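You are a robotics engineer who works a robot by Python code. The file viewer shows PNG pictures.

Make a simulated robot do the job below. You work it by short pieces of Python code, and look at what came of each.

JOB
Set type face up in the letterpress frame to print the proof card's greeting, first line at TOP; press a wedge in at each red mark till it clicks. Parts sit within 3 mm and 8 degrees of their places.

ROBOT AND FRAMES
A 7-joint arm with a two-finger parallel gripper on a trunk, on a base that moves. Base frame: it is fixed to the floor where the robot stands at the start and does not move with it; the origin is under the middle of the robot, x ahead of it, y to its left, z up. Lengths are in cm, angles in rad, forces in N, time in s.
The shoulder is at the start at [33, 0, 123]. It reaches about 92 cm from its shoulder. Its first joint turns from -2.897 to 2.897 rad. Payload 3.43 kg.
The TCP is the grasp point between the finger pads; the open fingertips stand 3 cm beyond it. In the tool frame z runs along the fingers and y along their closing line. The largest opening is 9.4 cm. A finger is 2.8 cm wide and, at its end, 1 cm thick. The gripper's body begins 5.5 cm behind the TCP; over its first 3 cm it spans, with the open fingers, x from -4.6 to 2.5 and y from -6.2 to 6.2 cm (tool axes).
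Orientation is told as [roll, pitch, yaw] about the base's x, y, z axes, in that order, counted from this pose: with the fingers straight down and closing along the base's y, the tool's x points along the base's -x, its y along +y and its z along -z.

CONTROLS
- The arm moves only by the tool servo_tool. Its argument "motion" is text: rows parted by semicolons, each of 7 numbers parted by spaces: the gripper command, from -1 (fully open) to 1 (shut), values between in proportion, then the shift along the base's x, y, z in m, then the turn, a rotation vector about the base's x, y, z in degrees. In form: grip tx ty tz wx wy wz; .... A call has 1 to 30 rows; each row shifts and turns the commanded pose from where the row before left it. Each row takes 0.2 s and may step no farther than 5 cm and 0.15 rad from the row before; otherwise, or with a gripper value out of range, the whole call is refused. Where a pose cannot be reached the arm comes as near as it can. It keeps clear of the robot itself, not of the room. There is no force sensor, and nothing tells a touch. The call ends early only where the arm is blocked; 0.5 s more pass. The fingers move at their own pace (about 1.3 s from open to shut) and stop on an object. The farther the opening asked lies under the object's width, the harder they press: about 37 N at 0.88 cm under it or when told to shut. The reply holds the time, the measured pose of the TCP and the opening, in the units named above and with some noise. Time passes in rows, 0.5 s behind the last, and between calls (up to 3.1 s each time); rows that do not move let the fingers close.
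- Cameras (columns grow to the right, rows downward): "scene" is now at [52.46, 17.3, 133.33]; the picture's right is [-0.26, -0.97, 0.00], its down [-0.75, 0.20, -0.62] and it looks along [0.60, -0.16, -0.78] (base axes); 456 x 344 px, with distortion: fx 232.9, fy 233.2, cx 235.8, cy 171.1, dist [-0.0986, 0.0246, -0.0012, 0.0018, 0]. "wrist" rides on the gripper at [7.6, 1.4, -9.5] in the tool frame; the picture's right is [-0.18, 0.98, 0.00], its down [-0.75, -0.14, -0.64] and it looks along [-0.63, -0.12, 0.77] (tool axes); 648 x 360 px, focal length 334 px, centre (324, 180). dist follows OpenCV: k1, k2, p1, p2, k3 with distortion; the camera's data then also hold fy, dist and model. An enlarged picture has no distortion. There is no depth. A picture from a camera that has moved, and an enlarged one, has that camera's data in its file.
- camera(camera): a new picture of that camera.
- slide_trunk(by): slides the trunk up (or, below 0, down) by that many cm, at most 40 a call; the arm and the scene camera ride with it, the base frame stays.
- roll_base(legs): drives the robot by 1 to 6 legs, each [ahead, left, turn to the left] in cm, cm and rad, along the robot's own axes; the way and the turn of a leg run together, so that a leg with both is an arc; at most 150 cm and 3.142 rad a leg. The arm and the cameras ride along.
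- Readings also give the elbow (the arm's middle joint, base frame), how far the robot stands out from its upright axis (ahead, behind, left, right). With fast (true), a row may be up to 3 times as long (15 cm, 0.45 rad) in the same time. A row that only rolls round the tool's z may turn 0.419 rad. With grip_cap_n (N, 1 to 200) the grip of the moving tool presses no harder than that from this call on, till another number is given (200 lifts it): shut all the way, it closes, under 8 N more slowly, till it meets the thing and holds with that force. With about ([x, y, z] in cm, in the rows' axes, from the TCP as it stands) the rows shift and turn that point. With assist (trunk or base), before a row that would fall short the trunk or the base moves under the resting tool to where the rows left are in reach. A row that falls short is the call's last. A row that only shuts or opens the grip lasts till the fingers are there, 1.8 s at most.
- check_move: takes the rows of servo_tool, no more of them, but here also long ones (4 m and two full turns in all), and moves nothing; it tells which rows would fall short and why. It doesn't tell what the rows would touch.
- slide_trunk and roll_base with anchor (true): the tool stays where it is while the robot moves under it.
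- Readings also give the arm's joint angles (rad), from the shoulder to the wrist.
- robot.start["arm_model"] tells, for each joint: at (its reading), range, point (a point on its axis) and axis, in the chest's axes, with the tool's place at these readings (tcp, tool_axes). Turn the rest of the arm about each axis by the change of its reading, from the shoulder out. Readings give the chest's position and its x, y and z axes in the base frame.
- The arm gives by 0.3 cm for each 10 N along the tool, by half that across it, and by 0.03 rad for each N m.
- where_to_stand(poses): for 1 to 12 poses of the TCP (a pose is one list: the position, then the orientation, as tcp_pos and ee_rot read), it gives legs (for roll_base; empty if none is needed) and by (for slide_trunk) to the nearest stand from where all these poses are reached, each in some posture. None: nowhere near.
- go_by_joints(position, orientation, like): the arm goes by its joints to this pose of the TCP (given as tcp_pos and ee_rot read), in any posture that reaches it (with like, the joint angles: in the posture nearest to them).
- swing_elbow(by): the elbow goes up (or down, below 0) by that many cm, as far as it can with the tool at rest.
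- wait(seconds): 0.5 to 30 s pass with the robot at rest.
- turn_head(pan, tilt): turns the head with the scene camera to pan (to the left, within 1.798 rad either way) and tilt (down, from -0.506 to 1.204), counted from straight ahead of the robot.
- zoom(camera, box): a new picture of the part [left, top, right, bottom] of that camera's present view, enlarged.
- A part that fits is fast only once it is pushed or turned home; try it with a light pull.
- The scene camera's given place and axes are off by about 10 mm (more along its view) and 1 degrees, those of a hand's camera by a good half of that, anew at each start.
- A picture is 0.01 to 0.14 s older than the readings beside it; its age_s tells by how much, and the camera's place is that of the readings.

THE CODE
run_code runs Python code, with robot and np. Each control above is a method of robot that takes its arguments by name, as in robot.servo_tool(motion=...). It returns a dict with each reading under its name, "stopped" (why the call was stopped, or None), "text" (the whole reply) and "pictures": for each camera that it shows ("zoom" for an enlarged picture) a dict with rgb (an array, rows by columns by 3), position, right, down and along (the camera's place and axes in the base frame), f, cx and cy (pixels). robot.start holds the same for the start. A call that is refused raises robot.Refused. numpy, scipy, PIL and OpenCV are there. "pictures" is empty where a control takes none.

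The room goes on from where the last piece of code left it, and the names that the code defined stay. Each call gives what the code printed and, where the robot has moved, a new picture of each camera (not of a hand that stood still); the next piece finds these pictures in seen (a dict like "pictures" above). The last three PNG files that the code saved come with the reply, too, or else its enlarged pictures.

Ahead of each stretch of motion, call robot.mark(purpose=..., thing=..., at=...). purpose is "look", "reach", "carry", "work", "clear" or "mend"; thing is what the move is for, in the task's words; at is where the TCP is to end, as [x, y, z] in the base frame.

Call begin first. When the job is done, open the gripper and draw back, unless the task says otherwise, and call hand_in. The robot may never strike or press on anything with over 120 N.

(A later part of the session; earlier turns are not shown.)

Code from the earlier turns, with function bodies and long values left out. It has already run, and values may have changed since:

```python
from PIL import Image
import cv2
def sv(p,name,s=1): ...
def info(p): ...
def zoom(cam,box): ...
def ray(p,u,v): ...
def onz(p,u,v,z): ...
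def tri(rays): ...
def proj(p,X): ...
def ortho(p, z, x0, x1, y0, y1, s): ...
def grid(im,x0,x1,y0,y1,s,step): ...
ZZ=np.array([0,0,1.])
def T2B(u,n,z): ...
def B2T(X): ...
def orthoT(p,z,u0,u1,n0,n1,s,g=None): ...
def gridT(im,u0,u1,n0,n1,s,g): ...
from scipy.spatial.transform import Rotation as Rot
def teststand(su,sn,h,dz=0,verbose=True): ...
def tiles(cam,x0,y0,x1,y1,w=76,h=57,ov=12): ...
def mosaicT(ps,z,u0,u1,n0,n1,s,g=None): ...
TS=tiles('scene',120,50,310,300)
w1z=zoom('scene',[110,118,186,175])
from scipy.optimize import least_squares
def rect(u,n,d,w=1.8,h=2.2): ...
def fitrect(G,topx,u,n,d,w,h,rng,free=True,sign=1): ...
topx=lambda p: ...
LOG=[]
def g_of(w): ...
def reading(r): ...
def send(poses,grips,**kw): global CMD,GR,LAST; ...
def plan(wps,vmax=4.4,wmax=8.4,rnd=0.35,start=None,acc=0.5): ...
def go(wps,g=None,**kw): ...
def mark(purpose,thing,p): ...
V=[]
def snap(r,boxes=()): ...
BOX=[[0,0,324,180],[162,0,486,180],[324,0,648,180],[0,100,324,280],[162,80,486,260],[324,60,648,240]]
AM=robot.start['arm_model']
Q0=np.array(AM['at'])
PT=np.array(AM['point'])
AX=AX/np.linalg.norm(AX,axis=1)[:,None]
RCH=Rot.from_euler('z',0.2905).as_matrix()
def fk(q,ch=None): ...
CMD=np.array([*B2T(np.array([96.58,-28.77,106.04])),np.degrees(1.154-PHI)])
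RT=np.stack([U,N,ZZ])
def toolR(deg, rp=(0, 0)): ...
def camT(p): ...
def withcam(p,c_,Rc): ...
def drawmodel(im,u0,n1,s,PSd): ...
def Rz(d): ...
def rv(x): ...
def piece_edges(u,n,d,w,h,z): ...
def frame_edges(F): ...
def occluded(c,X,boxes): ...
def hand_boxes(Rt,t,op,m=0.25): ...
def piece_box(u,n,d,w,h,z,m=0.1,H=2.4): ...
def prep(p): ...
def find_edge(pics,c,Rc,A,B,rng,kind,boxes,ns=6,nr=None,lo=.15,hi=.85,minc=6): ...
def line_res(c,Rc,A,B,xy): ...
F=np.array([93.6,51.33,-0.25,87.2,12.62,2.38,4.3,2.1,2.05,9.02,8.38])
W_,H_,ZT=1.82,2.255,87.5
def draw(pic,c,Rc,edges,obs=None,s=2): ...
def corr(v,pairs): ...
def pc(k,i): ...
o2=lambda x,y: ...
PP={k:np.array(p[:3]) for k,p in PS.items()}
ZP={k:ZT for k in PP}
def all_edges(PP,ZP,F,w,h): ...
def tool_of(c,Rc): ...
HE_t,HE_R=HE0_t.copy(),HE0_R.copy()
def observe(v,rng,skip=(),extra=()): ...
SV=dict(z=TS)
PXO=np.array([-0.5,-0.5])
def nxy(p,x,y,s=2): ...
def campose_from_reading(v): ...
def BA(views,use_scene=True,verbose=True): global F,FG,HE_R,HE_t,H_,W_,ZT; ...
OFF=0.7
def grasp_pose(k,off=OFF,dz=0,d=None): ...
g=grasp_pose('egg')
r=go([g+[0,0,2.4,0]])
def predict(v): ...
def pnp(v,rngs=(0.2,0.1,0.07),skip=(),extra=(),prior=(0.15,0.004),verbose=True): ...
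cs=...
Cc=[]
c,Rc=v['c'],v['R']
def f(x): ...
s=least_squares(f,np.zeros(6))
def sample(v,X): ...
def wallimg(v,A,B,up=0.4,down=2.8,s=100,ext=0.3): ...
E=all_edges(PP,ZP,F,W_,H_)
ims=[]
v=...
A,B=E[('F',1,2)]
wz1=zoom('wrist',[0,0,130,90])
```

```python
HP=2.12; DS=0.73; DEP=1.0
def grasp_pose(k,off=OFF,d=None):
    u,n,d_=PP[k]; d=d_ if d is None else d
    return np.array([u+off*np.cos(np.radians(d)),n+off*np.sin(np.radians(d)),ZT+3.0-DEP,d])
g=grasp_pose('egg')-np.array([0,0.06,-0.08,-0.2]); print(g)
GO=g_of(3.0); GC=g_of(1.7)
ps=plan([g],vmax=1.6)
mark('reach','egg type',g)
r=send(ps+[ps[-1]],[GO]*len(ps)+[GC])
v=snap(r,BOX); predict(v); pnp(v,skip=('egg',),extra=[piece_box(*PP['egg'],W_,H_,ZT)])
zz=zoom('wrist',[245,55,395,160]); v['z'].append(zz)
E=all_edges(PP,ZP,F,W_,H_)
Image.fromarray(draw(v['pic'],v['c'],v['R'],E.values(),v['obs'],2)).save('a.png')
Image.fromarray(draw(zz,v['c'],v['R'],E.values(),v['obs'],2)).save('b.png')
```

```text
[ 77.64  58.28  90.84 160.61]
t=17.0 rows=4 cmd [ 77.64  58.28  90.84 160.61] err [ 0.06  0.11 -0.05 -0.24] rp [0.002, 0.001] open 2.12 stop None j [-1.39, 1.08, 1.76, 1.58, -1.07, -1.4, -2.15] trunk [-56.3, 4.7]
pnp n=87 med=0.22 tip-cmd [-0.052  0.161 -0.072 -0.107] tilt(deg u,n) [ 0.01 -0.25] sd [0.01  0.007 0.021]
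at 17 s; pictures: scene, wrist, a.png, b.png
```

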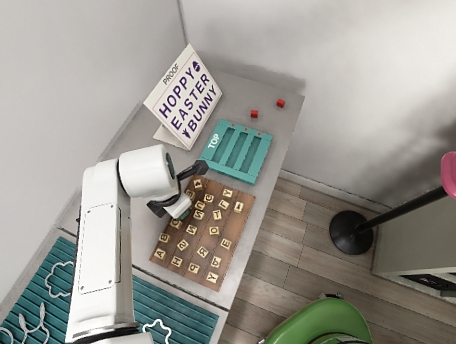

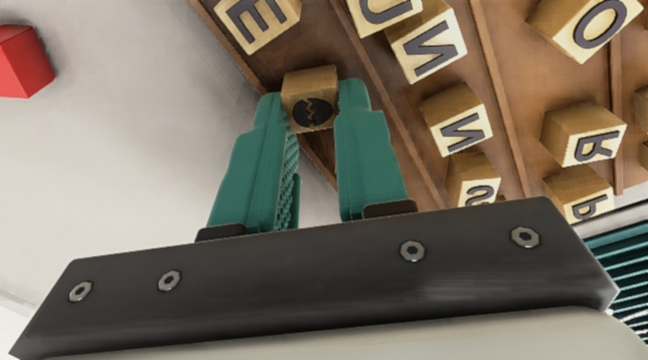

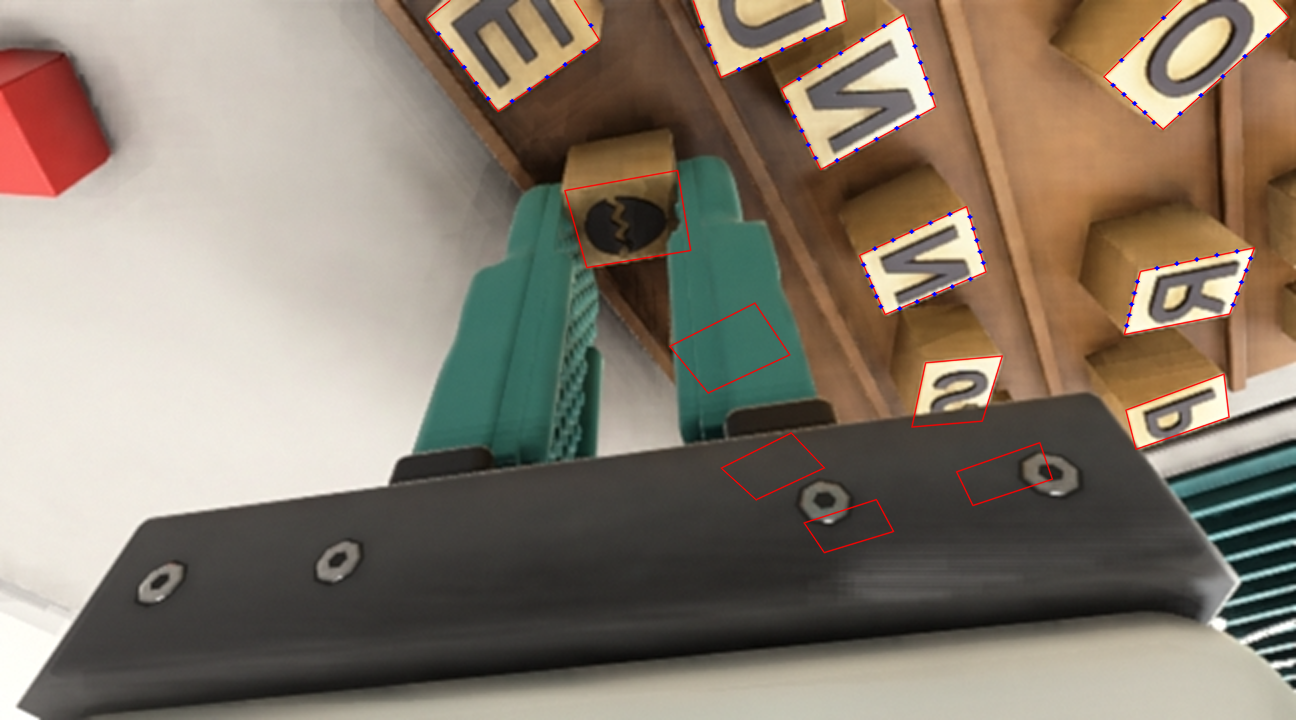

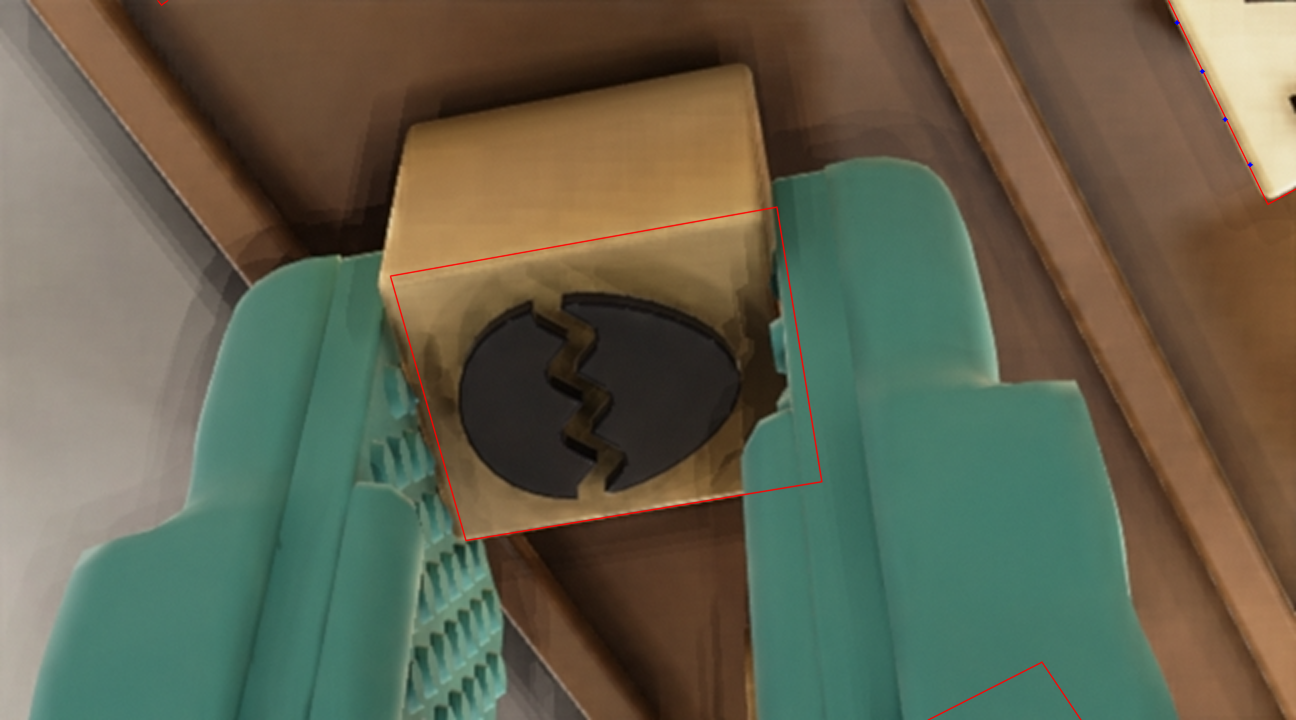

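```python
src=r'''
def held_edges(x,w=None,h=None,Hh=None):
    """x: top-face centre (tool x,y,z) + rotvec; tool z points down"""
    w=w or WB;h=h or HB;Hh=Hh or HP
    R=rv(x[3:6]); P=lambda a,b,c: x[:3]+R@np.array([a*w/2,b*h/2,c*Hh])
    return {'bot':(P(1,-1,1),P(1,1,1),R@[0,0,1.],.1,.9),'left':(P(1,-1,0),P(1,-1,1),R@[0,-1.,0],.25,.9),'right':(P(1,1,0),P(1,1,1),R@[0,1.,0],.45,.9),
            'far':(P(-1,-1,0),P(-1,1,0),R@[-1.,0,0],.12,.6),'near':(P(1,-1,0),P(1,1,0),R@[0,0,-1.],.15,.8)}
def fit_held(v,x0,rngs=(0.22,0.1,0.06),verbose=True,dims=(None,None,None),use=('bot','left','right','far','near')):
    x=np.array(x0,float); x0=x.copy()
    for rng in rngs:
        obs=[]
        for k,(A,B,nr,lo,hi) in held_edges(x,*dims).items():
            if k not in use: continue
            rr=rng*(2.0 if k in('bot','near') else (0.6 if k in('left','right') and rng>0.1 else 1))
            obs+=[(k,o) for o in find_edge(v['z'],HE_t,HE_R,A,B,rr,'any',[],ns=10,nr=np.array(nr),lo=lo,hi=hi,minc=3)]
        xy=np.array([o[1] for o in obs]); wt=np.array([0.04 if o[0]=='near' else 0.015 for o in obs])
        def f(x):
            E=held_edges(x,*dims); AB=np.array([E[o[0]][:2] for o in obs]); r_=line_res(HE_t,HE_R,AB[:,0],AB[:,1],xy)/wt
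            return np.r_[np.sign(r_)*np.sqrt(np.log1p(r_**2)),(x-x0)/[.2,.08,.07,.006,.02,.006]]
        s=least_squares(f,x,x_scale=[1,1,1,.3,.3,.3]); x=s.x
    v['hobs']=obs; v['held']=x
    if verbose:
        with np.printoptions(precision=3): print('held',x[:3],np.degrees(x[3:]).round(2),'n',len(obs),'med',np.median(abs(s.fun[:-6])).round(2))
    return x
'''
exec(src); WB,HB=1.79,2.2
v=V[-1]; Rt,t=v['Rt'],v['t']; x0=np.r_[Rt.T@(np.r_[PP['egg'][:2],ZT]-t),0,0,0]; print(x0); x0[1]=0
HELD=fit_held(v,x0)
Image.fromarray(draw(zz,HE_t,HE_R,[e[:2] for e in held_edges(HELD).values()],v['hobs'],2)).save('a.png')
# wedge 1 from the close hand view and the scene view
def rayT(v,p,x,y,s=2):
    d=v['R']@np.r_[nxy(p,x,y,s),1]; return v['c'],d/np.linalg.norm(d)
pw={'a':(63,207),'b':(340,220),'c':(510,614),'d':(259,598)}
ps_={'a':(975-684,245),'b':(1053-684,207),'c':(1076-684,242),'d':(997-684,281)}
import itertools
for perm in [('c','b','a','d'),('d','c','b','a'),('b','c','d','a'),('c','d','a','b'),('a','d','c','b'),('d','a','b','c')]:
    R_=[tri([rayT(V[3],wz1,*pw[k]),rayT(SV,w1z,*ps_[j],1.5)]) for k,j in zip('abcd',perm)]
    e=max(r_[1][0] for r_ in R_)
    if e<0.12:
        X=np.array([r_[0] for r_ in R_]); print(perm,e,X,np.linalg.norm(X-np.roll(X,1,0),axis=1))
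```

```text
[0.78 0.08 2.01 0.   0.   0.  ]
held [0.79  0.024 2.027] [ 0.17 -0.84 -0.01] n 41 med 0.09
('b', 'c', 'd', 'a') 0.039501941755118335 [[86.79 67.69 88.31]
 [86.04 66.49 88.41]
 [84.3  67.76 88.34]
 [85.07 68.98 88.21]] [2.15 1.42 2.16 1.44]
at 17 s; pictures: a.png
```

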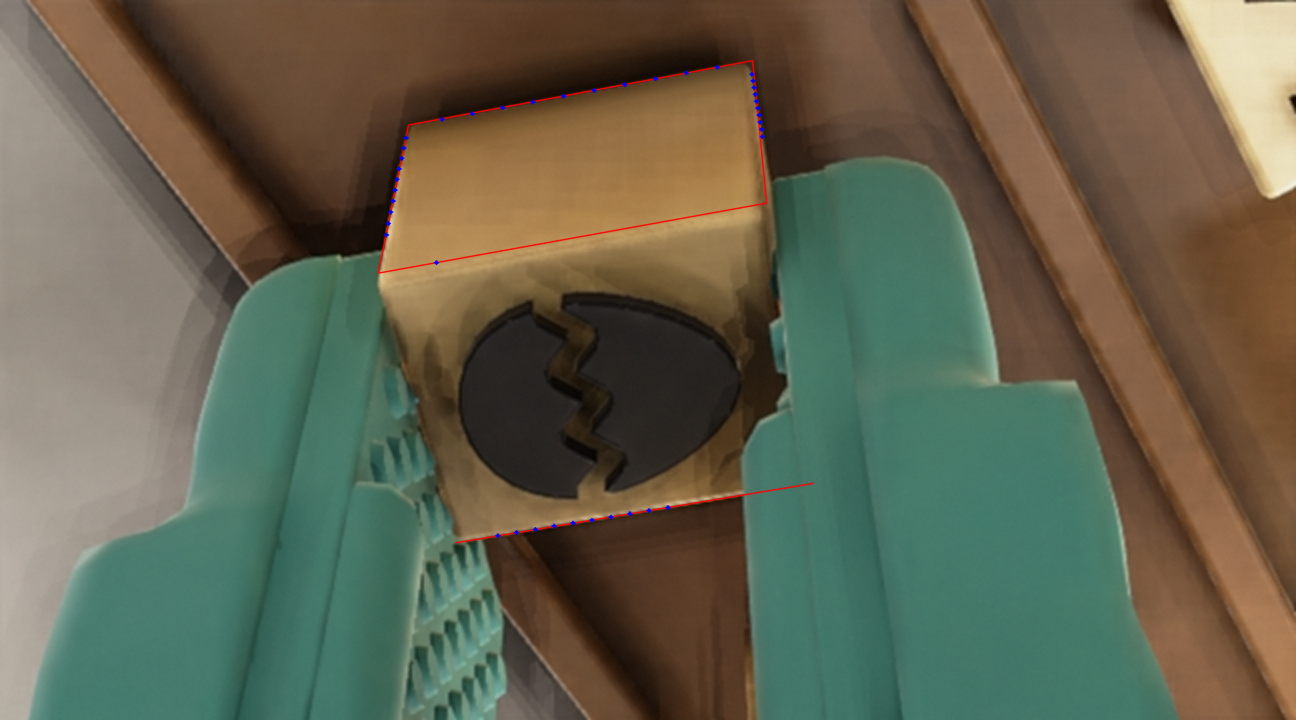

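```python
def F2T(x,y,z=0): return Rz(F[2])@np.array([x,y,z])+[F[0],F[1],F[3]]
def T2F(X): return (np.asarray(X)-[F[0],F[1],F[3]])@Rz(F[2])
def bottom_tool(held,Hh=None): return held[:3]+rv(held[3:])@[0,0,Hh or HP]
def tcp_for(x,line,zb,held,Hh=None):
    return np.r_[F2T(x,(1-line)*F[6],zb)-toolR(F[2])@bottom_tool(held,Hh),F[2]]
ZTR=94.8
hov=tcp_for(0.89+0.4,0,0.4,HELD); print(hov)
wps=[np.r_[CMD[:2],ZTR,CMD[3]],np.r_[hov[:2],ZTR,hov[3]],hov]
ps=plan(wps,rnd=0.3); print(len(ps)); print(np.array(ps)[[0,1,2,3,4,-5,-4,-3,-2,-1]])
mark('carry','egg type',tcp_for(0.9,0,-DS,HELD))
r=send(ps,[GC]*len(ps)); print(r['elbow'])
TRAY=dict(PP); del PP['egg']
ZB=[245,55,395,160]
def heldbox(v,held,w=1.8,h=2.2,Hh=2.12,m=0.12):
    Rt,t=tool_of(v['c'],v['R']); return (Rt@rv(held[3:]),t+Rt@held[:3],(-w/2-m,-h/2-m,-0.2),(w/2+m,h/2+m,Hh+m))
v=snap(r,BOX+[ZB]); predict(v); HELD=fit_held(v,HELD,rngs=(0.1,0.06)); pnp(v,rngs=(0.3,0.15,0.08),extra=[heldbox(v,HELD)],prior=(0.25,0.006))
def report(v,held,line,Hh=None):
    b=T2F(v['t']+v['Rt']@bottom_tool(held,Hh))-[0,(1-line)*F[6],0]; Rp=Rz(-F[2])@v['Rt']@rv(held[3:])
    yaw=np.degrees(np.arctan2(-Rp[0,1],Rp[1,1]))
    with np.printoptions(precision=3): print('bottom centre in channel',b,'yaw %.2f'%yaw,'lean',np.degrees(Rp[:2,2]).round(2))
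    return b,yaw
report(v,HELD,0)
E=all_edges(PP,ZP,F,W_,H_)
Image.fromarray(draw(v['pic'],v['c'],v['R'],E.values(),v['obs'],2)).save('a.png')
Image.fromarray(draw(v['z'][-1],v['c'],v['R'],E.values(),v['obs'],2)).save('b.png')
```

```text
[95.69 56.07 92.6   0.87]
22
[[ 77.64  58.28  92.08 160.61]
 [ 77.88  58.25  94.44 158.48]
 [ 78.83  58.13  94.8  150.1 ]
 [ 79.78  58.02  94.8  141.72]
 [ 80.72  57.9   94.8  133.34]
 [ 93.03  56.39  94.8   24.39]
 [ 93.98  56.28  94.8   16.01]
 [ 94.93  56.16  94.8    7.63]
 [ 95.69  56.07  93.84   0.87]
 [ 95.69  56.07  92.6    0.87]]
t=21.8 rows=22 cmd [95.69 56.07 92.6   0.87] err [-0.12 -0.13 -0.03 -0.07] rp [0.003, 0.0] open 2.12 stop None j [-0.86, 1.28, 1.89, 1.44, -1.3, -1.23, 0.25] trunk [-56.3, 4.7]
[82.23, 1.86, 124.68]
held [0.778 0.026 2.038] [ 0.26 -0.46  0.02] n 49 med 0.1
pnp n=89 med=0.51 tip-cmd [-0.254 -0.105 -0.073 -0.133] tilt(deg u,n) [-0.01 -0.31] sd [0.014 0.013 0.017]
bottom centre in channel [ 1.033 -0.107  0.316] yaw -0.15 lean [ 0.44 -0.57]
at 22 s; pictures: scene, wrist, a.png, b.png
```

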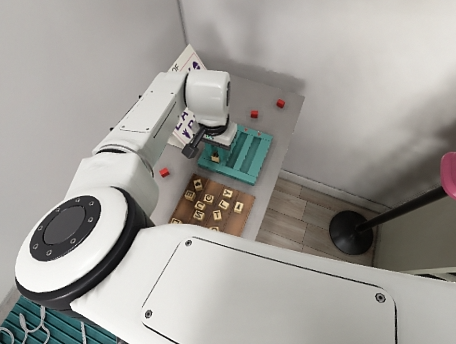

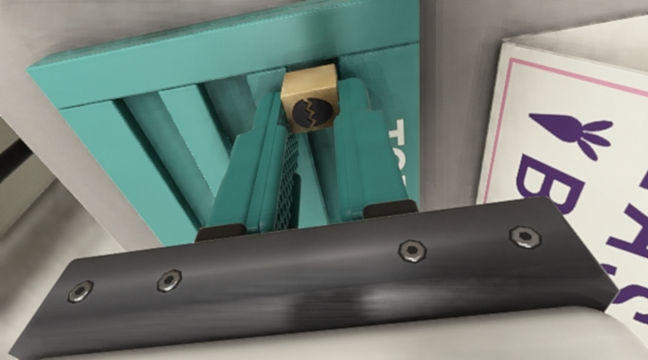

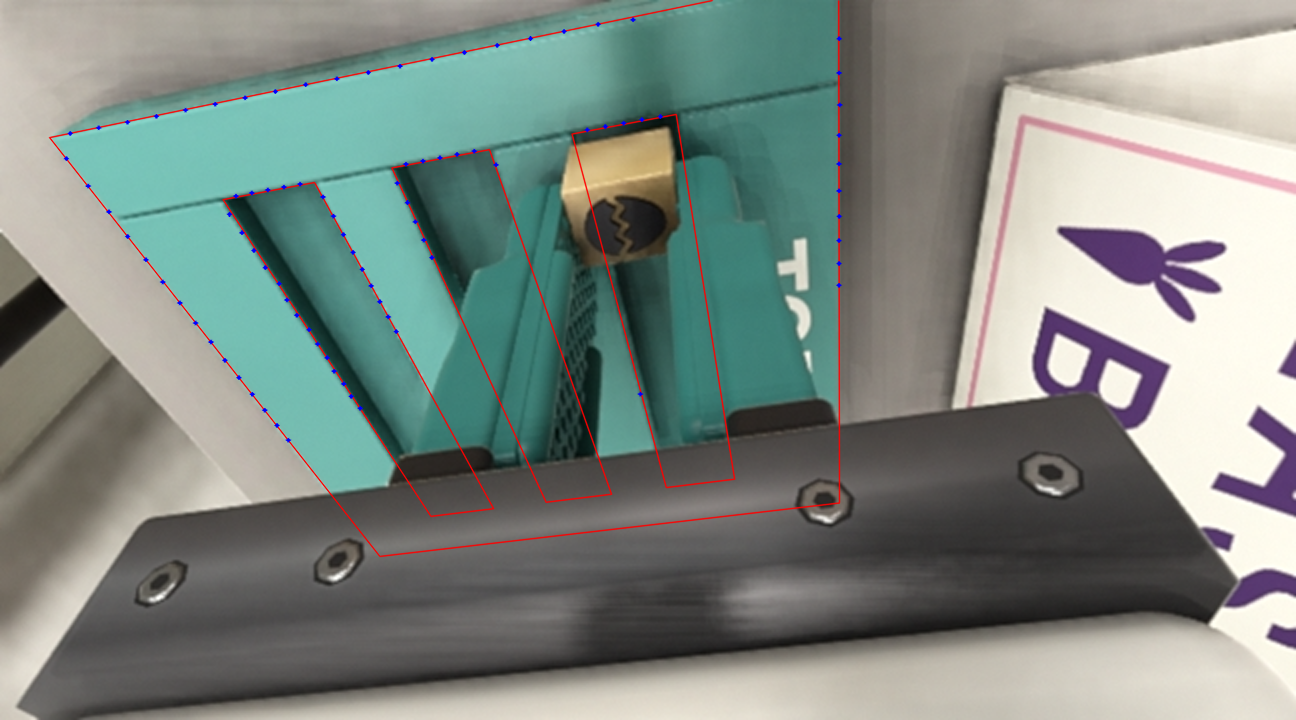

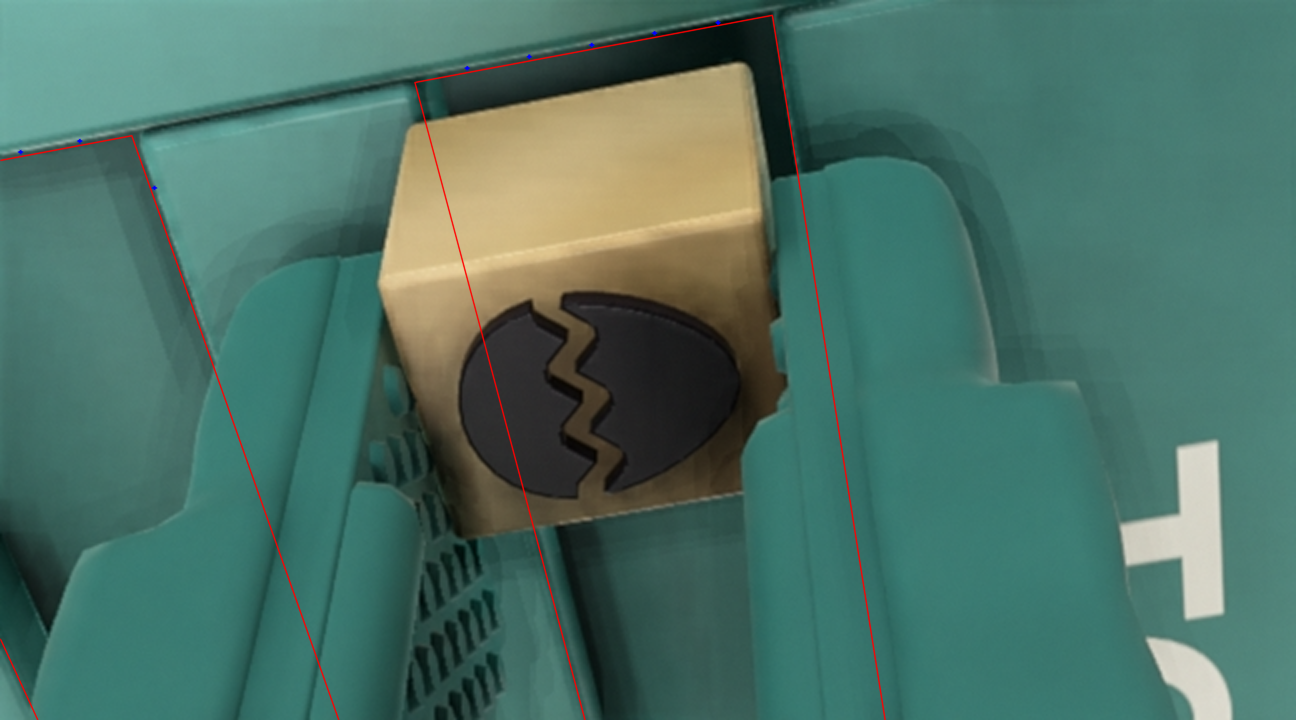

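```python
def shiftF(dx,dy,dz,dyaw=0): return CMD+np.r_[Rz(F[2])@[dx,dy,dz],dyaw]
def look(r,line,held,rngs=(0.2,0.1,0.07),Hh=None,dims=(None,None,None),refit=True,save=True,use=('bot','left','right','far','near')):
    v=snap(r,BOX+[ZB]); predict(v)
    if refit: held=fit_held(v,held,rngs=(0.15,0.08,0.06),dims=dims,use=use)
    pnp(v,rngs=rngs,extra=[heldbox(v,held)],prior=(0.25,0.006)); b,yaw=report(v,held,line,Hh)
    if save:
        E=all_edges(PP,ZP,F,W_,H_); im=draw(v['z'][-1],v['c'],v['R'],E.values(),v['obs'],2); Image.fromarray(im[:,200:1100]).save('a.png')
    return v,held,b,yaw
p1=shiftF(0.02,0.115,-0.15,0.1); p2=shiftF(0.02,0.115,-0.5,0.1)
r=send([p1,p2],[GC]*2)
v,HELD,b_,yaw=look(r,0,HELD)
```

```text
t=22.7 rows=2 cmd [95.71 56.18 92.1   0.97] err [-0.16 -0.15 -0.18 -0.05] rp [0.005, 0.0] open 2.12 stop None j [-0.86, 1.27, 1.89, 1.42, -1.3, -1.23, 0.26] trunk [-56.3, 4.7]
held [0.765 0.022 2.063] [ 0.4  -0.46 -0.02] n 49 med 0.1
pnp n=87 med=0.42 tip-cmd [-0.173 -0.056 -0.093 -0.134] tilt(deg u,n) [-0.07 -0.31] sd [0.012 0.012 0.017]
bottom centre in channel [ 1.146  0.046 -0.228] yaw -0.02 lean [ 0.38 -0.71]
at 23 s; pictures: scene, wrist, a.png
```

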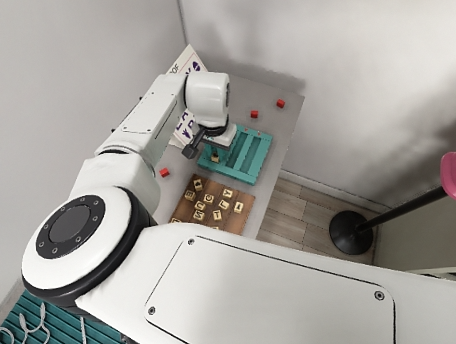

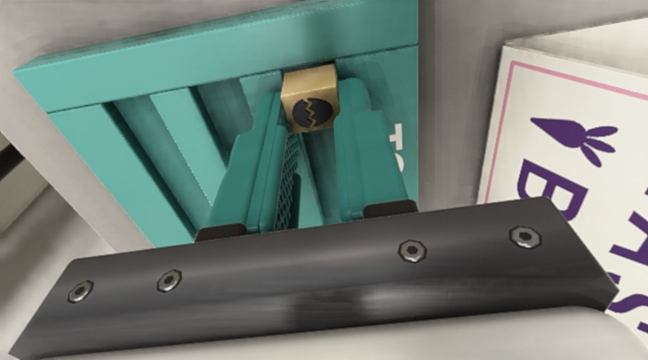

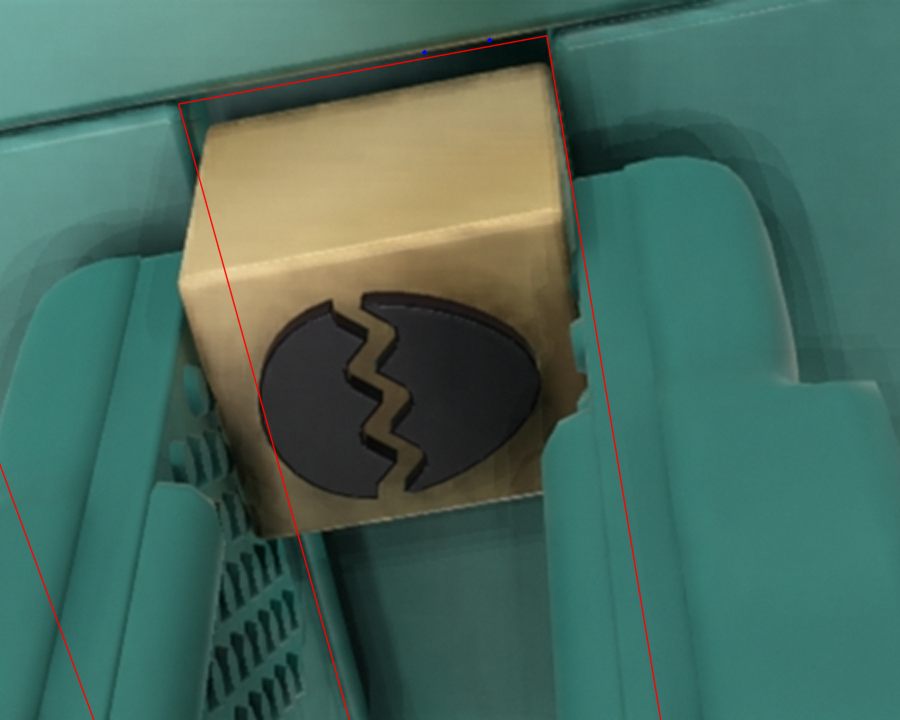

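```python
p1=shiftF(-0.1,-0.03,-0.44); p2=shiftF(-0.30,-0.04,-0.50)
GR_=g_of(2.9)
r=send([p1,p2,p2],[GC,GC,GR_])
def fit_piece(v,k,rngs=(0.2,0.1,0.06),extra=(),verbose=True):
    x=PP[k].copy(); hb=hand_boxes(*tool_of(v['c'],v['R']),v['open'],m=0.05)+list(extra) if 'open' in v else []
    x0=x.copy()
    for rng in rngs:
        obs=[]
        for e,(A,B) in enumerate(piece_edges(*x,W_,H_,ZP[k])): obs+=[(e,o) for o in find_edge(v['z'],v['c'],v['R'],A,B,rng,'any',hb,ns=10,minc=3)]
        if len(obs)<6: print('few'); return x
        def f(x):
            E=piece_edges(*x,W_,H_,ZP[k]); AB=np.array([E[o[0]] for o in obs]); r_=line_res(v['c'],v['R'],AB[:,0],AB[:,1],np.array([o[1] for o in obs]))/0.02
            return np.r_[np.sign(r_)*np.sqrt(np.log1p(r_**2)),(x-x0)/[.2,.1,2]]
        x=least_squares(f,x).x
    return x
v=snap(r,BOX+[ZB]); predict(v); pnp(v,extra=[heldbox(v,HELD)],prior=(0.25,0.006)); h2=fit_held(v,HELD,rngs=(0.1,0.06),use=('left','right','far','near')); report(v,h2,0)
ZIN=F[3]-DS+HP
SET={}
def setpiece(k,x,line,y=0,d=0): PP[k]=np.r_[F2T(x,(1-line)*F[6]+y)[:2],F[2]+d]; ZP[k]=ZIN; SET[k]=line
setpiece('egg',0.89,0)
E=all_edges(PP,ZP,F,W_,H_); Image.fromarray(draw(v['z'][-1],v['c'],v['R'],E.values(),v['obs'],2)[:,200:1100]).save('a.png')
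```

```text
t=23.9 rows=3 cmd [95.41 56.14 91.6   0.97] err [-0.19 -0.01 -0.19  0.06] rp [0.001, 0.0] open 2.92 stop None j [-0.87, 1.26, 1.89, 1.42, -1.29, -1.22, 0.26] trunk [-56.3, 4.7]
pnp n=73 med=0.40 tip-cmd [-0.17  -0.093 -0.099 -0.152] tilt(deg u,n) [ 0.01 -0.27] sd [0.011 0.012 0.019]
held [0.722 0.054 2.146] [ 0.49  0.18 -0.02] n 37 med 0.12
bottom centre in channel [ 0.87  -0.003 -0.818] yaw -0.03 lean [-0.17 -0.76]
at 24 s; pictures: scene, wrist, a.png
```

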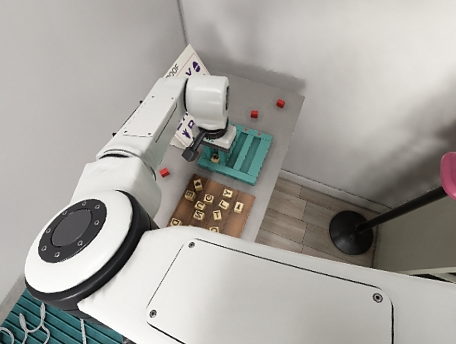

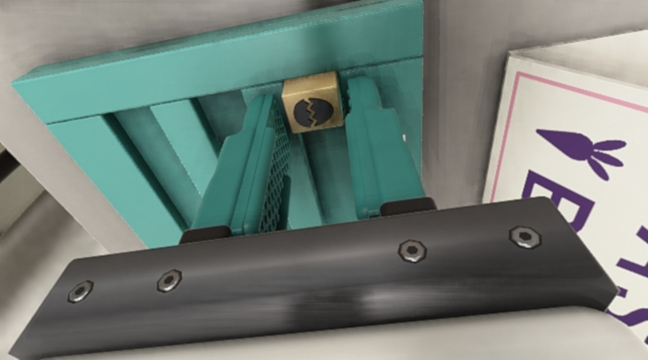

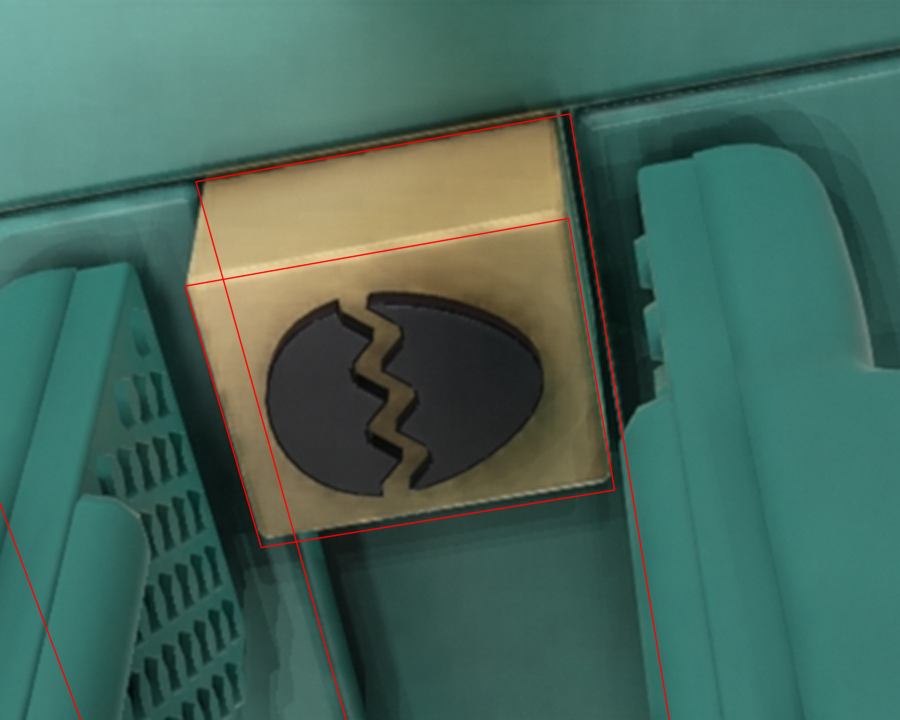

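```python
def rerunBA(views):
    global PP,ZP,TRAY,ZIN
    keepP,keepZ=PP,ZP; fset={k:T2F(np.r_[PP[k][:2],0]) for k in SET}
    PP={k:x.copy() for k,x in TRAY.items()}; ZP={k:ZT for k in PP}
    BA(views); TRAY={k:x.copy() for k,x in PP.items()}
    PP={k:(TRAY[k].copy() if k not in SET else keepP[k]) for k in keepP}; ZP={k:ZT for k in PP}
    for k in SET: PP[k]=np.r_[F2T(*fset[k][:2])[:2],F[2]]; ZP[k]=F[3]+1.35
rerunBA([V[i] for i in (0,1,2,3,4,5,6,7)])
for v in V[2:]:
    Rt,t=tool_of(v['c'],v['R']); print(v['cmd'],(t+3*Rt[:,2]+[0,0,3]-v['cmd'][:3]).round(3))
from matplotlib.path import Path
def polydist(A,B):
    def sd(P,Q):
        best=-9
        for i in range(4):
            t=P[(i+1)%4]-P[i]; nr=np.array([t[1],-t[0]])/np.linalg.norm(t); best=max(best,((Q-P[i])@nr).min())
        return best
    return max(sd(A,B),sd(B,A))
def clearance(k,off,left,d=None,op=3.0):
    g=grasp_pose(k,off,d); out=[]
    for s in(1,-1):
        cpt=g[:2]+s*(op/2+0.5)*np.array([-np.sin(np.radians(g[3])),np.cos(np.radians(g[3]))]); A=rect(*cpt,g[3],2.8,1.0)
        out+=[(round(float(polydist(A,rect(*PP[j],1.79,2.2))),2),j) for j in left if j!=k]
    return min(out)
ORDER=[('Y2',.7),('P2',.7),('P1',.7),('O',.7),('H',.7),('R',.7),('E1',.7),('T',-1.0),('S',.7),('A',.7),('E2',.7),('Y1',.7),('N2',-.3),('N1',.7),('U',.7),('B',.7),('carrot',.7)]
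left=[k for k in PP if k not in SET]
for k,off in ORDER:
    print(k,off,clearance(k,off,left)); left.remove(k)
```

```text
view 0 med 0.2 prior [ 1.07  0.73 -0.07 -0.23 -0.08 -0.98]
view 1 med 0.45 prior [-0.29 -0.01 -0.34  0.07  0.62 -0.48]
view 2 med 0.39 prior [-0.49 -0.69 -0.64 -1.44  0.49  0.31]
view 3 med 0.31 prior [ 2.58  1.03 -1.49 -0.54 -0.32  0.17]
view 4 med 0.19 prior [-0.43 -0.65  1.27 -0.87 -0.26 -0.52]
view 5 med 0.19 prior [-0.91  0.78 -0.33 -0.4  -0.09 -0.76]
view 6 med 0.25 prior [-1.5  -0.05 -0.74  0.95 -0.13 -0.04]
view 7 med 0.29 prior [ 0.26  0.88  1.26  1.46 -0.09  0.07]
view 8 med 0.29 prior [ 0.71 -1.34  1.01  0.42 -0.3   1.2 ]
HE [ 7.125  1.527 -9.84 ] [-0.555  0.421  0.256] sd [0.027 0.02  0.08 ] [0.066 0.073 0.068]
F [93.725 51.847  0.821 88.013 12.382  2.309  4.196  2.021  1.967  8.791  8.169] 
 sd [0.027 0.028 0.088 0.087 0.029 0.006 0.008 0.006 0.013 0.018 0.016]
whz [ 1.765  2.185 88.731] [0.005 0.005 0.087] FG [1.368 3.007 0.09 ] [0.008 0.069 0.012]
fingers [-0.6 -1.2  0.  -0.4  0.6  0.8 -0.5 -2.8  0.8 -1.1  0.6  2.5 -0.3  0.8 -0.1 -0.2 -0.4  0.8  0.5  0.8]
[ 85.   48.   98.5 134. ] [ 0.1  -0.   -0.12]
[ 77.68  58.15  93.47 160.88] [ 0.04  0.08 -0.14]
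[ 77.64  58.28  90.84 160.61] [-0.01  0.15 -0.07]
[95.69 56.07 92.6   0.87] [-0.22 -0.13 -0.08]
[95.71 56.18 92.1   0.97] [-0.14 -0.08 -0.09]
[95.41 56.14 91.6   0.97] [-0.13 -0.11 -0.11]
Traceback (most recent call last):
  File "code31", line 12, in <module>
    from matplotlib.path import Path
ModuleNotFoundError: No module named 'matplotlib'
at 24 s; pictures: none, as the robot has not moved
```

```python
def polydist(A,B):
    def sd(P,Q):
        best=-9
        for i in range(4):
            t=P[(i+1)%4]-P[i]; nr=np.array([t[1],-t[0]])/np.linalg.norm(t); best=max(best,((Q-P[i])@nr).min())
        return best
    return max(sd(A,B),sd(B,A))
def clearance(k,off,left,d=None,op=3.0):
    g=grasp_pose(k,off,d); out=[]
    for s in(1,-1):
        cpt=g[:2]+s*(op/2+0.5)*np.array([-np.sin(np.radians(g[3])),np.cos(np.radians(g[3]))]); A=rect(*cpt,g[3],2.8,1.0)
        out+=[(round(float(polydist(A,rect(*PP[j],1.79,2.2))),2),j) for j in left if j!=k]
    return min(out)
ORDER=[('Y2',.75),('P2',.75),('P1',.75),('O',.75),('H',.75),('R',.75),('E1',.75),('T',-1.0),('S',.75),('A',.75),('E2',.75),('Y1',.75),('N2',-.3),('N1',.75),('U',.75),('B',.75),('carrot',.75)]
left=[k for k in PP if k not in SET]
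for k,off in ORDER:
    print(k,PP[k],off,clearance(k,off,left)); left.remove(k)
# S, O and the proof's S close up, to keep each one's natural way up
def face(k,s=200):
    u,n,d=PP[k]; xs=np.arange(-1.1,1.1,1/s); ys=np.arange(1.3,-1.3,-1/s); X,Y=np.meshgrid(xs,ys)
    return sample(SV,np.stack([X,Y,0*X],-1)@Rz(d).T+[u,n,ZT+0.08])
cardz=[p for p in TS]
Image.fromarray(np.hstack([face(k) for k in('S','O','N2')])).save('a.png')
sv(zoom('scene',[150,40,226,120]),'b.png',2)
```

```text
Y2 [66.52 44.21  0.24] 0.75 (0.1, 'P2')
P2 [69.88 44.8  93.6 ] 0.75 (0.22, 'R')
P1 [66.62 48.91  3.1 ] 0.75 (0.68, 'H')
O [76.31 48.21 28.26] 0.75 (0.61, 'T')
H [66.38 53.2   1.61] 0.75 (0.86, 'A')
R [ 70.71  48.55 -15.15] 0.75 (1.24, 'S')
E1 [82.3  57.93  2.09] 0.75 (0.27, 'U')
T [ 80.16  49.12 -55.5 ] -1.0 (0.3, 'L')
S [70.27 53.64 66.17] 0.75 (0.13, 'N1')
A [66.31 57.7  -0.85] 0.75 (0.45, 'B')
E2 [ 74.59  44.31 178.26] 0.75 (5.37, 'N1')
Y1 [86.42 48.99  3.13] 0.75 (0.68, 'carrot')
N2 [78.37 53.38  2.26] -0.3 (0.44, 'U')
N1 [74.38 53.32  0.07] 0.75 (0.87, 'D')
U [ 80.67  54.15 173.94] 0.75 (1.23, 'G')
B [69.98 58.6   8.21] 0.75 (1.04, 'D')
carrot [84.22 45.   93.82] 0.75 (0.63, 'L')
at 24 s; pictures: a.png, b.png
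```

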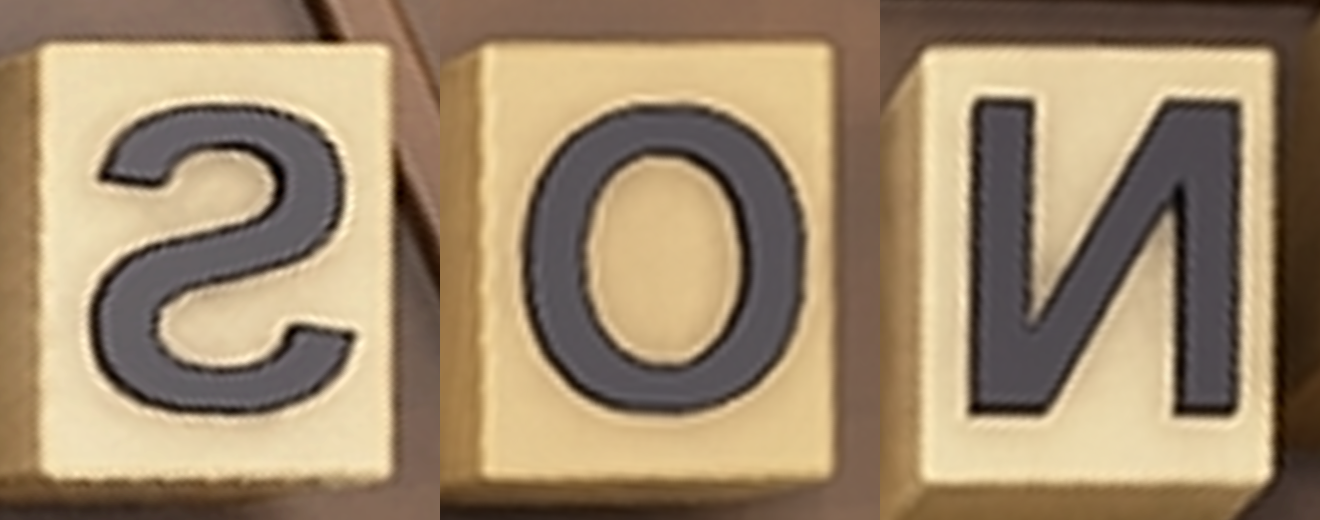

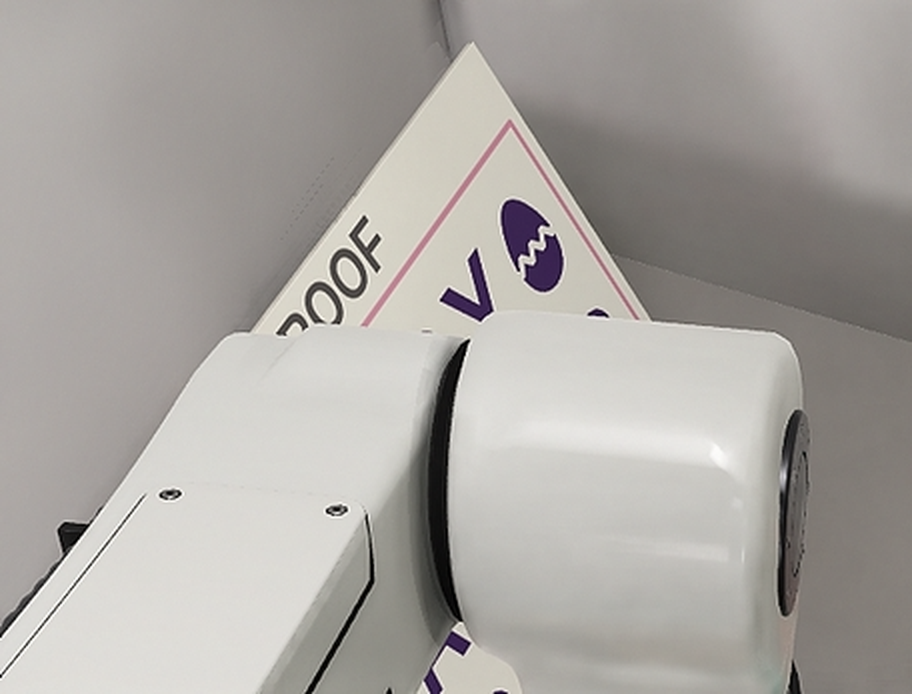

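```python
CH2=np.array([65.0,-28.93,136.7])
def fkT(q):
    p,Rt,pts=fk(q,CH2); return RT@p,RT@Rt,pts@RT.T
def jac(q):
    p,Rt,_=fkT(q); J=np.zeros((6,7))
    for i in range(7):
        d=q.copy(); d[i]+=1e-5; p2,R2,_=fkT(d); J[:3,i]=(p2-p)/1e-5/100; J[3:,i]=cv2.Rodrigues(R2@Rt.T)[0].ravel()/1e-5 if False else Rot.from_matrix(R2@Rt.T).as_rotvec()/1e-5
    return J
def simIK(q,poses):
    q=np.array(q,float); out=[]
    for P in poses:
        for _ in range(3):
            p,Rt,_=fkT(q); e=np.r_[(P[:3]-p)/100,Rot.from_matrix(toolR(P[3])@Rt.T).as_rotvec()]
            q=q+np.linalg.pinv(jac(q))@e
        out.append(q.copy())
    return np.array(out)
lin=lambda a,b,n=20:[a+(b-a)*s for s in np.linspace(0,1,n+1)[1:]]
q=np.array([-0.866,1.157,1.632,2.201,-1.199,-1.766,-2.176]); cur=np.array([94.68,34.53,106.04,102.7])
for t_,cmd,m,rot,qq,op in LOG[1:]:
    q=simIK(q,lin(cur,cmd))[-1]; cur=cmd; print(q,np.array(qq))
for k in('Y2','P2','A','E2','T'):
    g=grasp_pose(k)+[0,0,3,0]; Q=simIK(LOG[-1][4],lin(CMD,g)); print(k,Q[-1],'max q2',Q[:,1].max().round(2),'elbow',fkT(Q[-1])[2][3])
ORDER=[('Y2',.62),('P2',.65),('P1',.7),('O',.7),('H',.7),('Y1',.7),('N2',-.3),('N1',.7),('U',.7),('B',.7),('carrot',.7),('R',.7),('E1',.7),('T',-1.0),('S',.7),('A',.7),('E2',.7)]
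left=[k for k in PP if k not in SET]
for k,off in ORDER:
    print(k,off,clearance(k,off,left),end='; '); left.remove(k)
```

```text
[-1.3   1.11  1.74  1.98 -1.08 -1.6  -2.12] [-1.28  1.16  1.77  1.97 -1.12 -1.56 -2.15]
[-1.42  1.06  1.7   1.65 -1.05 -1.5  -2.16] [-1.4   1.1   1.74  1.63 -1.09 -1.46 -2.18]
[-1.41  1.03  1.72  1.6  -1.02 -1.46 -2.13] [-1.39  1.08  1.76  1.58 -1.07 -1.41 -2.15]
[-0.86  1.27  1.87  1.43 -1.3  -1.24  0.26] [-0.86  1.28  1.89  1.44 -1.3  -1.23  0.25]
[-0.86  1.26  1.88  1.41 -1.3  -1.23  0.26] [-0.86  1.27  1.89  1.42 -1.3  -1.23  0.26]
[-0.86  1.26  1.88  1.41 -1.29 -1.23  0.26] [-0.87  1.26  1.89  1.42 -1.29 -1.22  0.26]
Y2 [-1.65  1.49  2.22  2.1  -1.13 -1.06  0.34] max q2 1.49 elbow [ 39.83  37.65 131.57]
P2 [-1.74  1.25  2.04  2.07 -1.05 -1.35 -1.17] max q2 1.26 elbow [ 40.07  34.29 123.39]
A [-1.54  1.42  2.05  1.67 -1.35 -1.11  0.72] max q2 1.42 elbow [ 43.03  40.88 129.49]
E2 [-1.8   0.95  1.9   2.12 -0.88 -1.65 -2.57] max q2 1.26 elbow [ 43.75  30.47 114.17]
T [-1.23  1.46  2.14  1.92 -1.24 -1.09  1.09] max q2 1.46 elbow [ 51.84  47.84 130.58]
Y2 0.62 (0.2, 'P2'); P2 0.65 (0.32, 'R'); P1 0.7 (0.68, 'H'); O 0.7 (0.66, 'T'); H 0.7 (0.86, 'A'); Y1 0.7 (0.63, 'carrot'); N2 -0.3 (0.44, 'U'); N1 0.7 (0.86, 'D'); U 0.7 (0.22, 'E1'); B 0.7 (1.09, 'D'); carrot 0.7 (0.67, 'L'); R 0.7 (1.24, 'S'); E1 0.7 (0.44, 'heart'); T -1.0 (0.3, 'L'); S 0.7 (1.5, 'A'); A 0.7 (4.93, 'D'); E2 0.7 (6.81, 'L');
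at 24 s; pictures: none, as the robot has not moved
```

```python
def jac(q):
    R=np.eye(3);t=np.zeros(3);ax=[];pt=[]
    for i in range(7):
        pt.append(R@PT[i]+t); ax.append(R@AX[i]); Ri=rv(AX[i]*(q[i]-Q0[i])); t=R@(PT[i]-Ri@PT[i])+t; R=R@Ri
    tcp=R@np.array(AM['tcp'])+t; M_=RT@RCH; ax=np.array(ax); pt=np.array(pt)
    return np.vstack([M_@np.cross(ax,tcp-pt).T/100,M_@ax.T]),M_@tcp+RT@CH2,M_@R@np.array(AM['tool_axes']).T,pt@M_.T+RT@CH2
def simIK(q,poses):
    q=np.array(q,float); out=[]
    for P in poses:
        for _ in range(2):
            J,p,Rt,_=jac(q); q=q+np.linalg.pinv(J)@np.r_[(P[:3]-p)/100,Rot.from_matrix(toolR(P[3])@Rt.T).as_rotvec()]
        out.append(q.copy())
    return np.array(out)
def swing(q,dz):
    q=np.array(q,float); z0=jac(q)[3][3][2]
    for _ in range(400):
        nv=np.linalg.svd(jac(q)[0])[2][-1]; s=np.sign(jac(q+nv*.005)[3][3][2]-jac(q)[3][3][2]); q=q-nv*s*.01
        if jac(q)[3][3][2]<=z0+dz: break
    return q
LINES={0:['egg','Y2','P2','P1','O','H'],2:['Y1','N2','N1','U','B','carrot'],1:['R','E1','T','S','A','E2']}
SLOT={k:(l,i) for l,ks in LINES.items() for i,k in enumerate(ks)}
for dz in(-8,-13):
    q=swing(LOG[-1][4],dz); cur=CMD.copy(); print('dz',dz,q)
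    for k,off in ORDER:
        g=grasp_pose(k,off); l,i=SLOT[k]; pl=tcp_for(.9+1.79*i,l,-DS,HELD); up=lambda p:np.r_[p[:2],ZTR,p[3]]
        path=lin(cur,up(cur),2)+lin(up(cur),up(g),12)+lin(up(g),g,2)+lin(g,up(g),2)+lin(up(g),up(pl),12)+lin(up(pl),pl,2)
        Q=simIK(q,path); q=Q[-1]; cur=pl
        print('  %-6s q2max %.2f q6min %.2f q7 %.2f %.2f q1min %.2f elbow at pick'%(k,Q[:,1].max(),Q[:,5].min(),Q[:,6].min(),Q[:,6].max(),Q[:,0].min()),jac(Q[15])[3][3].round(0),'at place',jac(q)[3][3].round(0))
```

```text
dz -8 [-0.94  0.98  1.56  1.44 -0.98 -1.5   0.39]
  Y2     q2max 1.16 q6min -1.61 q7 0.36 0.63 q1min -1.92 elbow at pick [ 39.  28. 119.] at place [ 66.  46. 116.]
  P2     q2max 1.01 q6min -1.83 q7 -0.79 0.39 q1min -2.07 elbow at pick [ 46.  23. 109.] at place [ 67.  46. 116.]
  P1     q2max 1.09 q6min -1.63 q7 0.36 0.69 q1min -1.86 elbow at pick [ 41.  30. 117.] at place [ 69.  46. 116.]
  O      q2max 0.99 q6min -1.71 q7 0.07 0.39 q1min -1.67 elbow at pick [ 48.  33. 112.] at place [ 71.  46. 116.]
  H      q2max 1.04 q6min -1.65 q7 0.36 0.81 q1min -1.80 elbow at pick [ 43.  31. 116.] at place [ 73.  46. 116.]
  Y1     q2max 0.99 q6min -1.71 q7 0.22 0.38 q1min -1.30 elbow at pick [ 55.  40. 112.] at place [ 63.  42. 112.]
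  N2     q2max 0.97 q6min -1.71 q7 0.21 0.58 q1min -1.52 elbow at pick [ 49.  37. 114.] at place [ 64.  43. 112.]
  N1     q2max 0.99 q6min -1.71 q7 0.20 0.67 q1min -1.60 elbow at pick [ 47.  36. 114.] at place [ 66.  43. 112.]
  U      q2max 0.89 q6min -2.08 q7 -1.89 0.22 q1min -1.39 elbow at pick [ 63.  27. 102.] at place [ 68.  44. 113.]
  B      q2max 1.01 q6min -1.69 q7 0.17 0.72 q1min -1.60 elbow at pick [ 47.  36. 115.] at place [ 70.  44. 113.]
  carrot q2max 0.90 q6min -1.99 q7 -0.98 0.20 q1min -1.63 elbow at pick [ 56.  29. 104.] at place [ 71.  44. 113.]
  R      q2max 1.09 q6min -1.70 q7 0.17 0.88 q1min -1.76 elbow at pick [ 43.  32. 117.] at place [ 63.  44. 113.]
  E1     q2max 0.96 q6min -1.67 q7 0.30 0.60 q1min -1.29 elbow at pick [ 55.  41. 114.] at place [ 65.  44. 113.]
  T      q2max 1.13 q6min -1.67 q7 0.29 1.37 q1min -1.45 elbow at pick [ 49.  40. 118.] at place [ 67.  44. 113.]
  S      q2max 0.92 q6min -1.81 q7 -0.23 0.32 q1min -1.77 elbow at pick [ 49.  29. 109.] at place [ 68.  45. 113.]
  A      q2max 1.03 q6min -1.68 q7 0.28 0.94 q1min -1.70 elbow at pick [ 45.  34. 116.] at place [ 70.  45. 114.]
  E2     q2max 0.92 q6min -2.13 q7 -1.94 0.33 q1min -2.37 elbow at pick [ 57.  17. 102.] at place [ 72.  44. 113.]
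dz -13 [-0.94  0.79  1.32  1.48 -0.76 -1.67  0.52]
  Y2     q2max 0.90 q6min -1.84 q7 0.49 0.84 q1min -2.10 elbow at pick [ 42.  22. 112.] at place [ 67.  42. 111.]
  P2     q2max 0.81 q6min -2.08 q7 -0.42 0.54 q1min -2.34 elbow at pick [ 54.  17. 103.] at place [ 69.  42. 111.]
  P1     q2max 0.79 q6min -1.89 q7 0.51 0.95 q1min -2.04 elbow at pick [ 46.  23. 109.] at place [ 70.  42. 111.]
  O      q2max 0.79 q6min -2.00 q7 0.40 0.54 q1min -1.86 elbow at pick [ 54.  25. 104.] at place [ 72.  42. 111.]
  H      q2max 0.80 q6min -1.91 q7 0.51 1.09 q1min -1.92 elbow at pick [ 49.  26. 107.] at place [ 74.  42. 111.]
  Y1     q2max 0.80 q6min -1.97 q7 0.48 0.65 q1min -1.40 elbow at pick [ 59.  32. 105.] at place [ 65.  35. 105.]
  N2     q2max 0.61 q6min -1.96 q7 0.46 0.87 q1min -1.61 elbow at pick [ 55.  30. 106.] at place [ 67.  36. 106.]
  N1     q2max 0.63 q6min -1.96 q7 0.44 0.97 q1min -1.71 elbow at pick [ 53.  29. 106.] at place [ 68.  37. 106.]
  U      q2max 0.62 q6min -2.13 q7 -1.70 0.46 q1min -1.02 elbow at pick [ 68.  25. 101.] at place [ 70.  37. 107.]
  B      q2max 0.66 q6min -1.94 q7 0.39 0.99 q1min -1.63 elbow at pick [ 53.  31. 107.] at place [ 71.  38. 107.]
  carrot q2max 0.71 q6min -2.18 q7 -0.43 0.40 q1min -1.57 elbow at pick [ 75.  15. 100.] at place [ 72.  40. 109.]
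  R      q2max 0.80 q6min -1.91 q7 0.33 1.10 q1min -1.91 elbow at pick [ 46.  27. 110.] at place [ 65.  39. 108.]
  E1     q2max 0.71 q6min -1.87 q7 0.48 0.79 q1min -1.30 elbow at pick [ 58.  36. 108.] at place [ 67.  39. 108.]
  T      q2max 0.87 q6min -1.86 q7 0.47 1.56 q1min -1.57 elbow at pick [ 50.  35. 111.] at place [ 68.  40. 108.]
  S      q2max 0.71 q6min -2.05 q7 0.12 0.48 q1min -1.80 elbow at pick [ 58.  25. 102.] at place [ 70.  40. 109.]
  A      q2max 0.74 q6min -1.89 q7 0.44 1.15 q1min -1.75 elbow at pick [ 49.  30. 109.] at place [ 71.  41. 109.]
  E2     q2max 0.79 q6min -2.18 q7 -1.23 0.45 q1min -1.61 elbow at pick [ 78.  12. 101.] at place [ 73.  42. 111.]
at 24 s; pictures: none, as the robot has not moved
```

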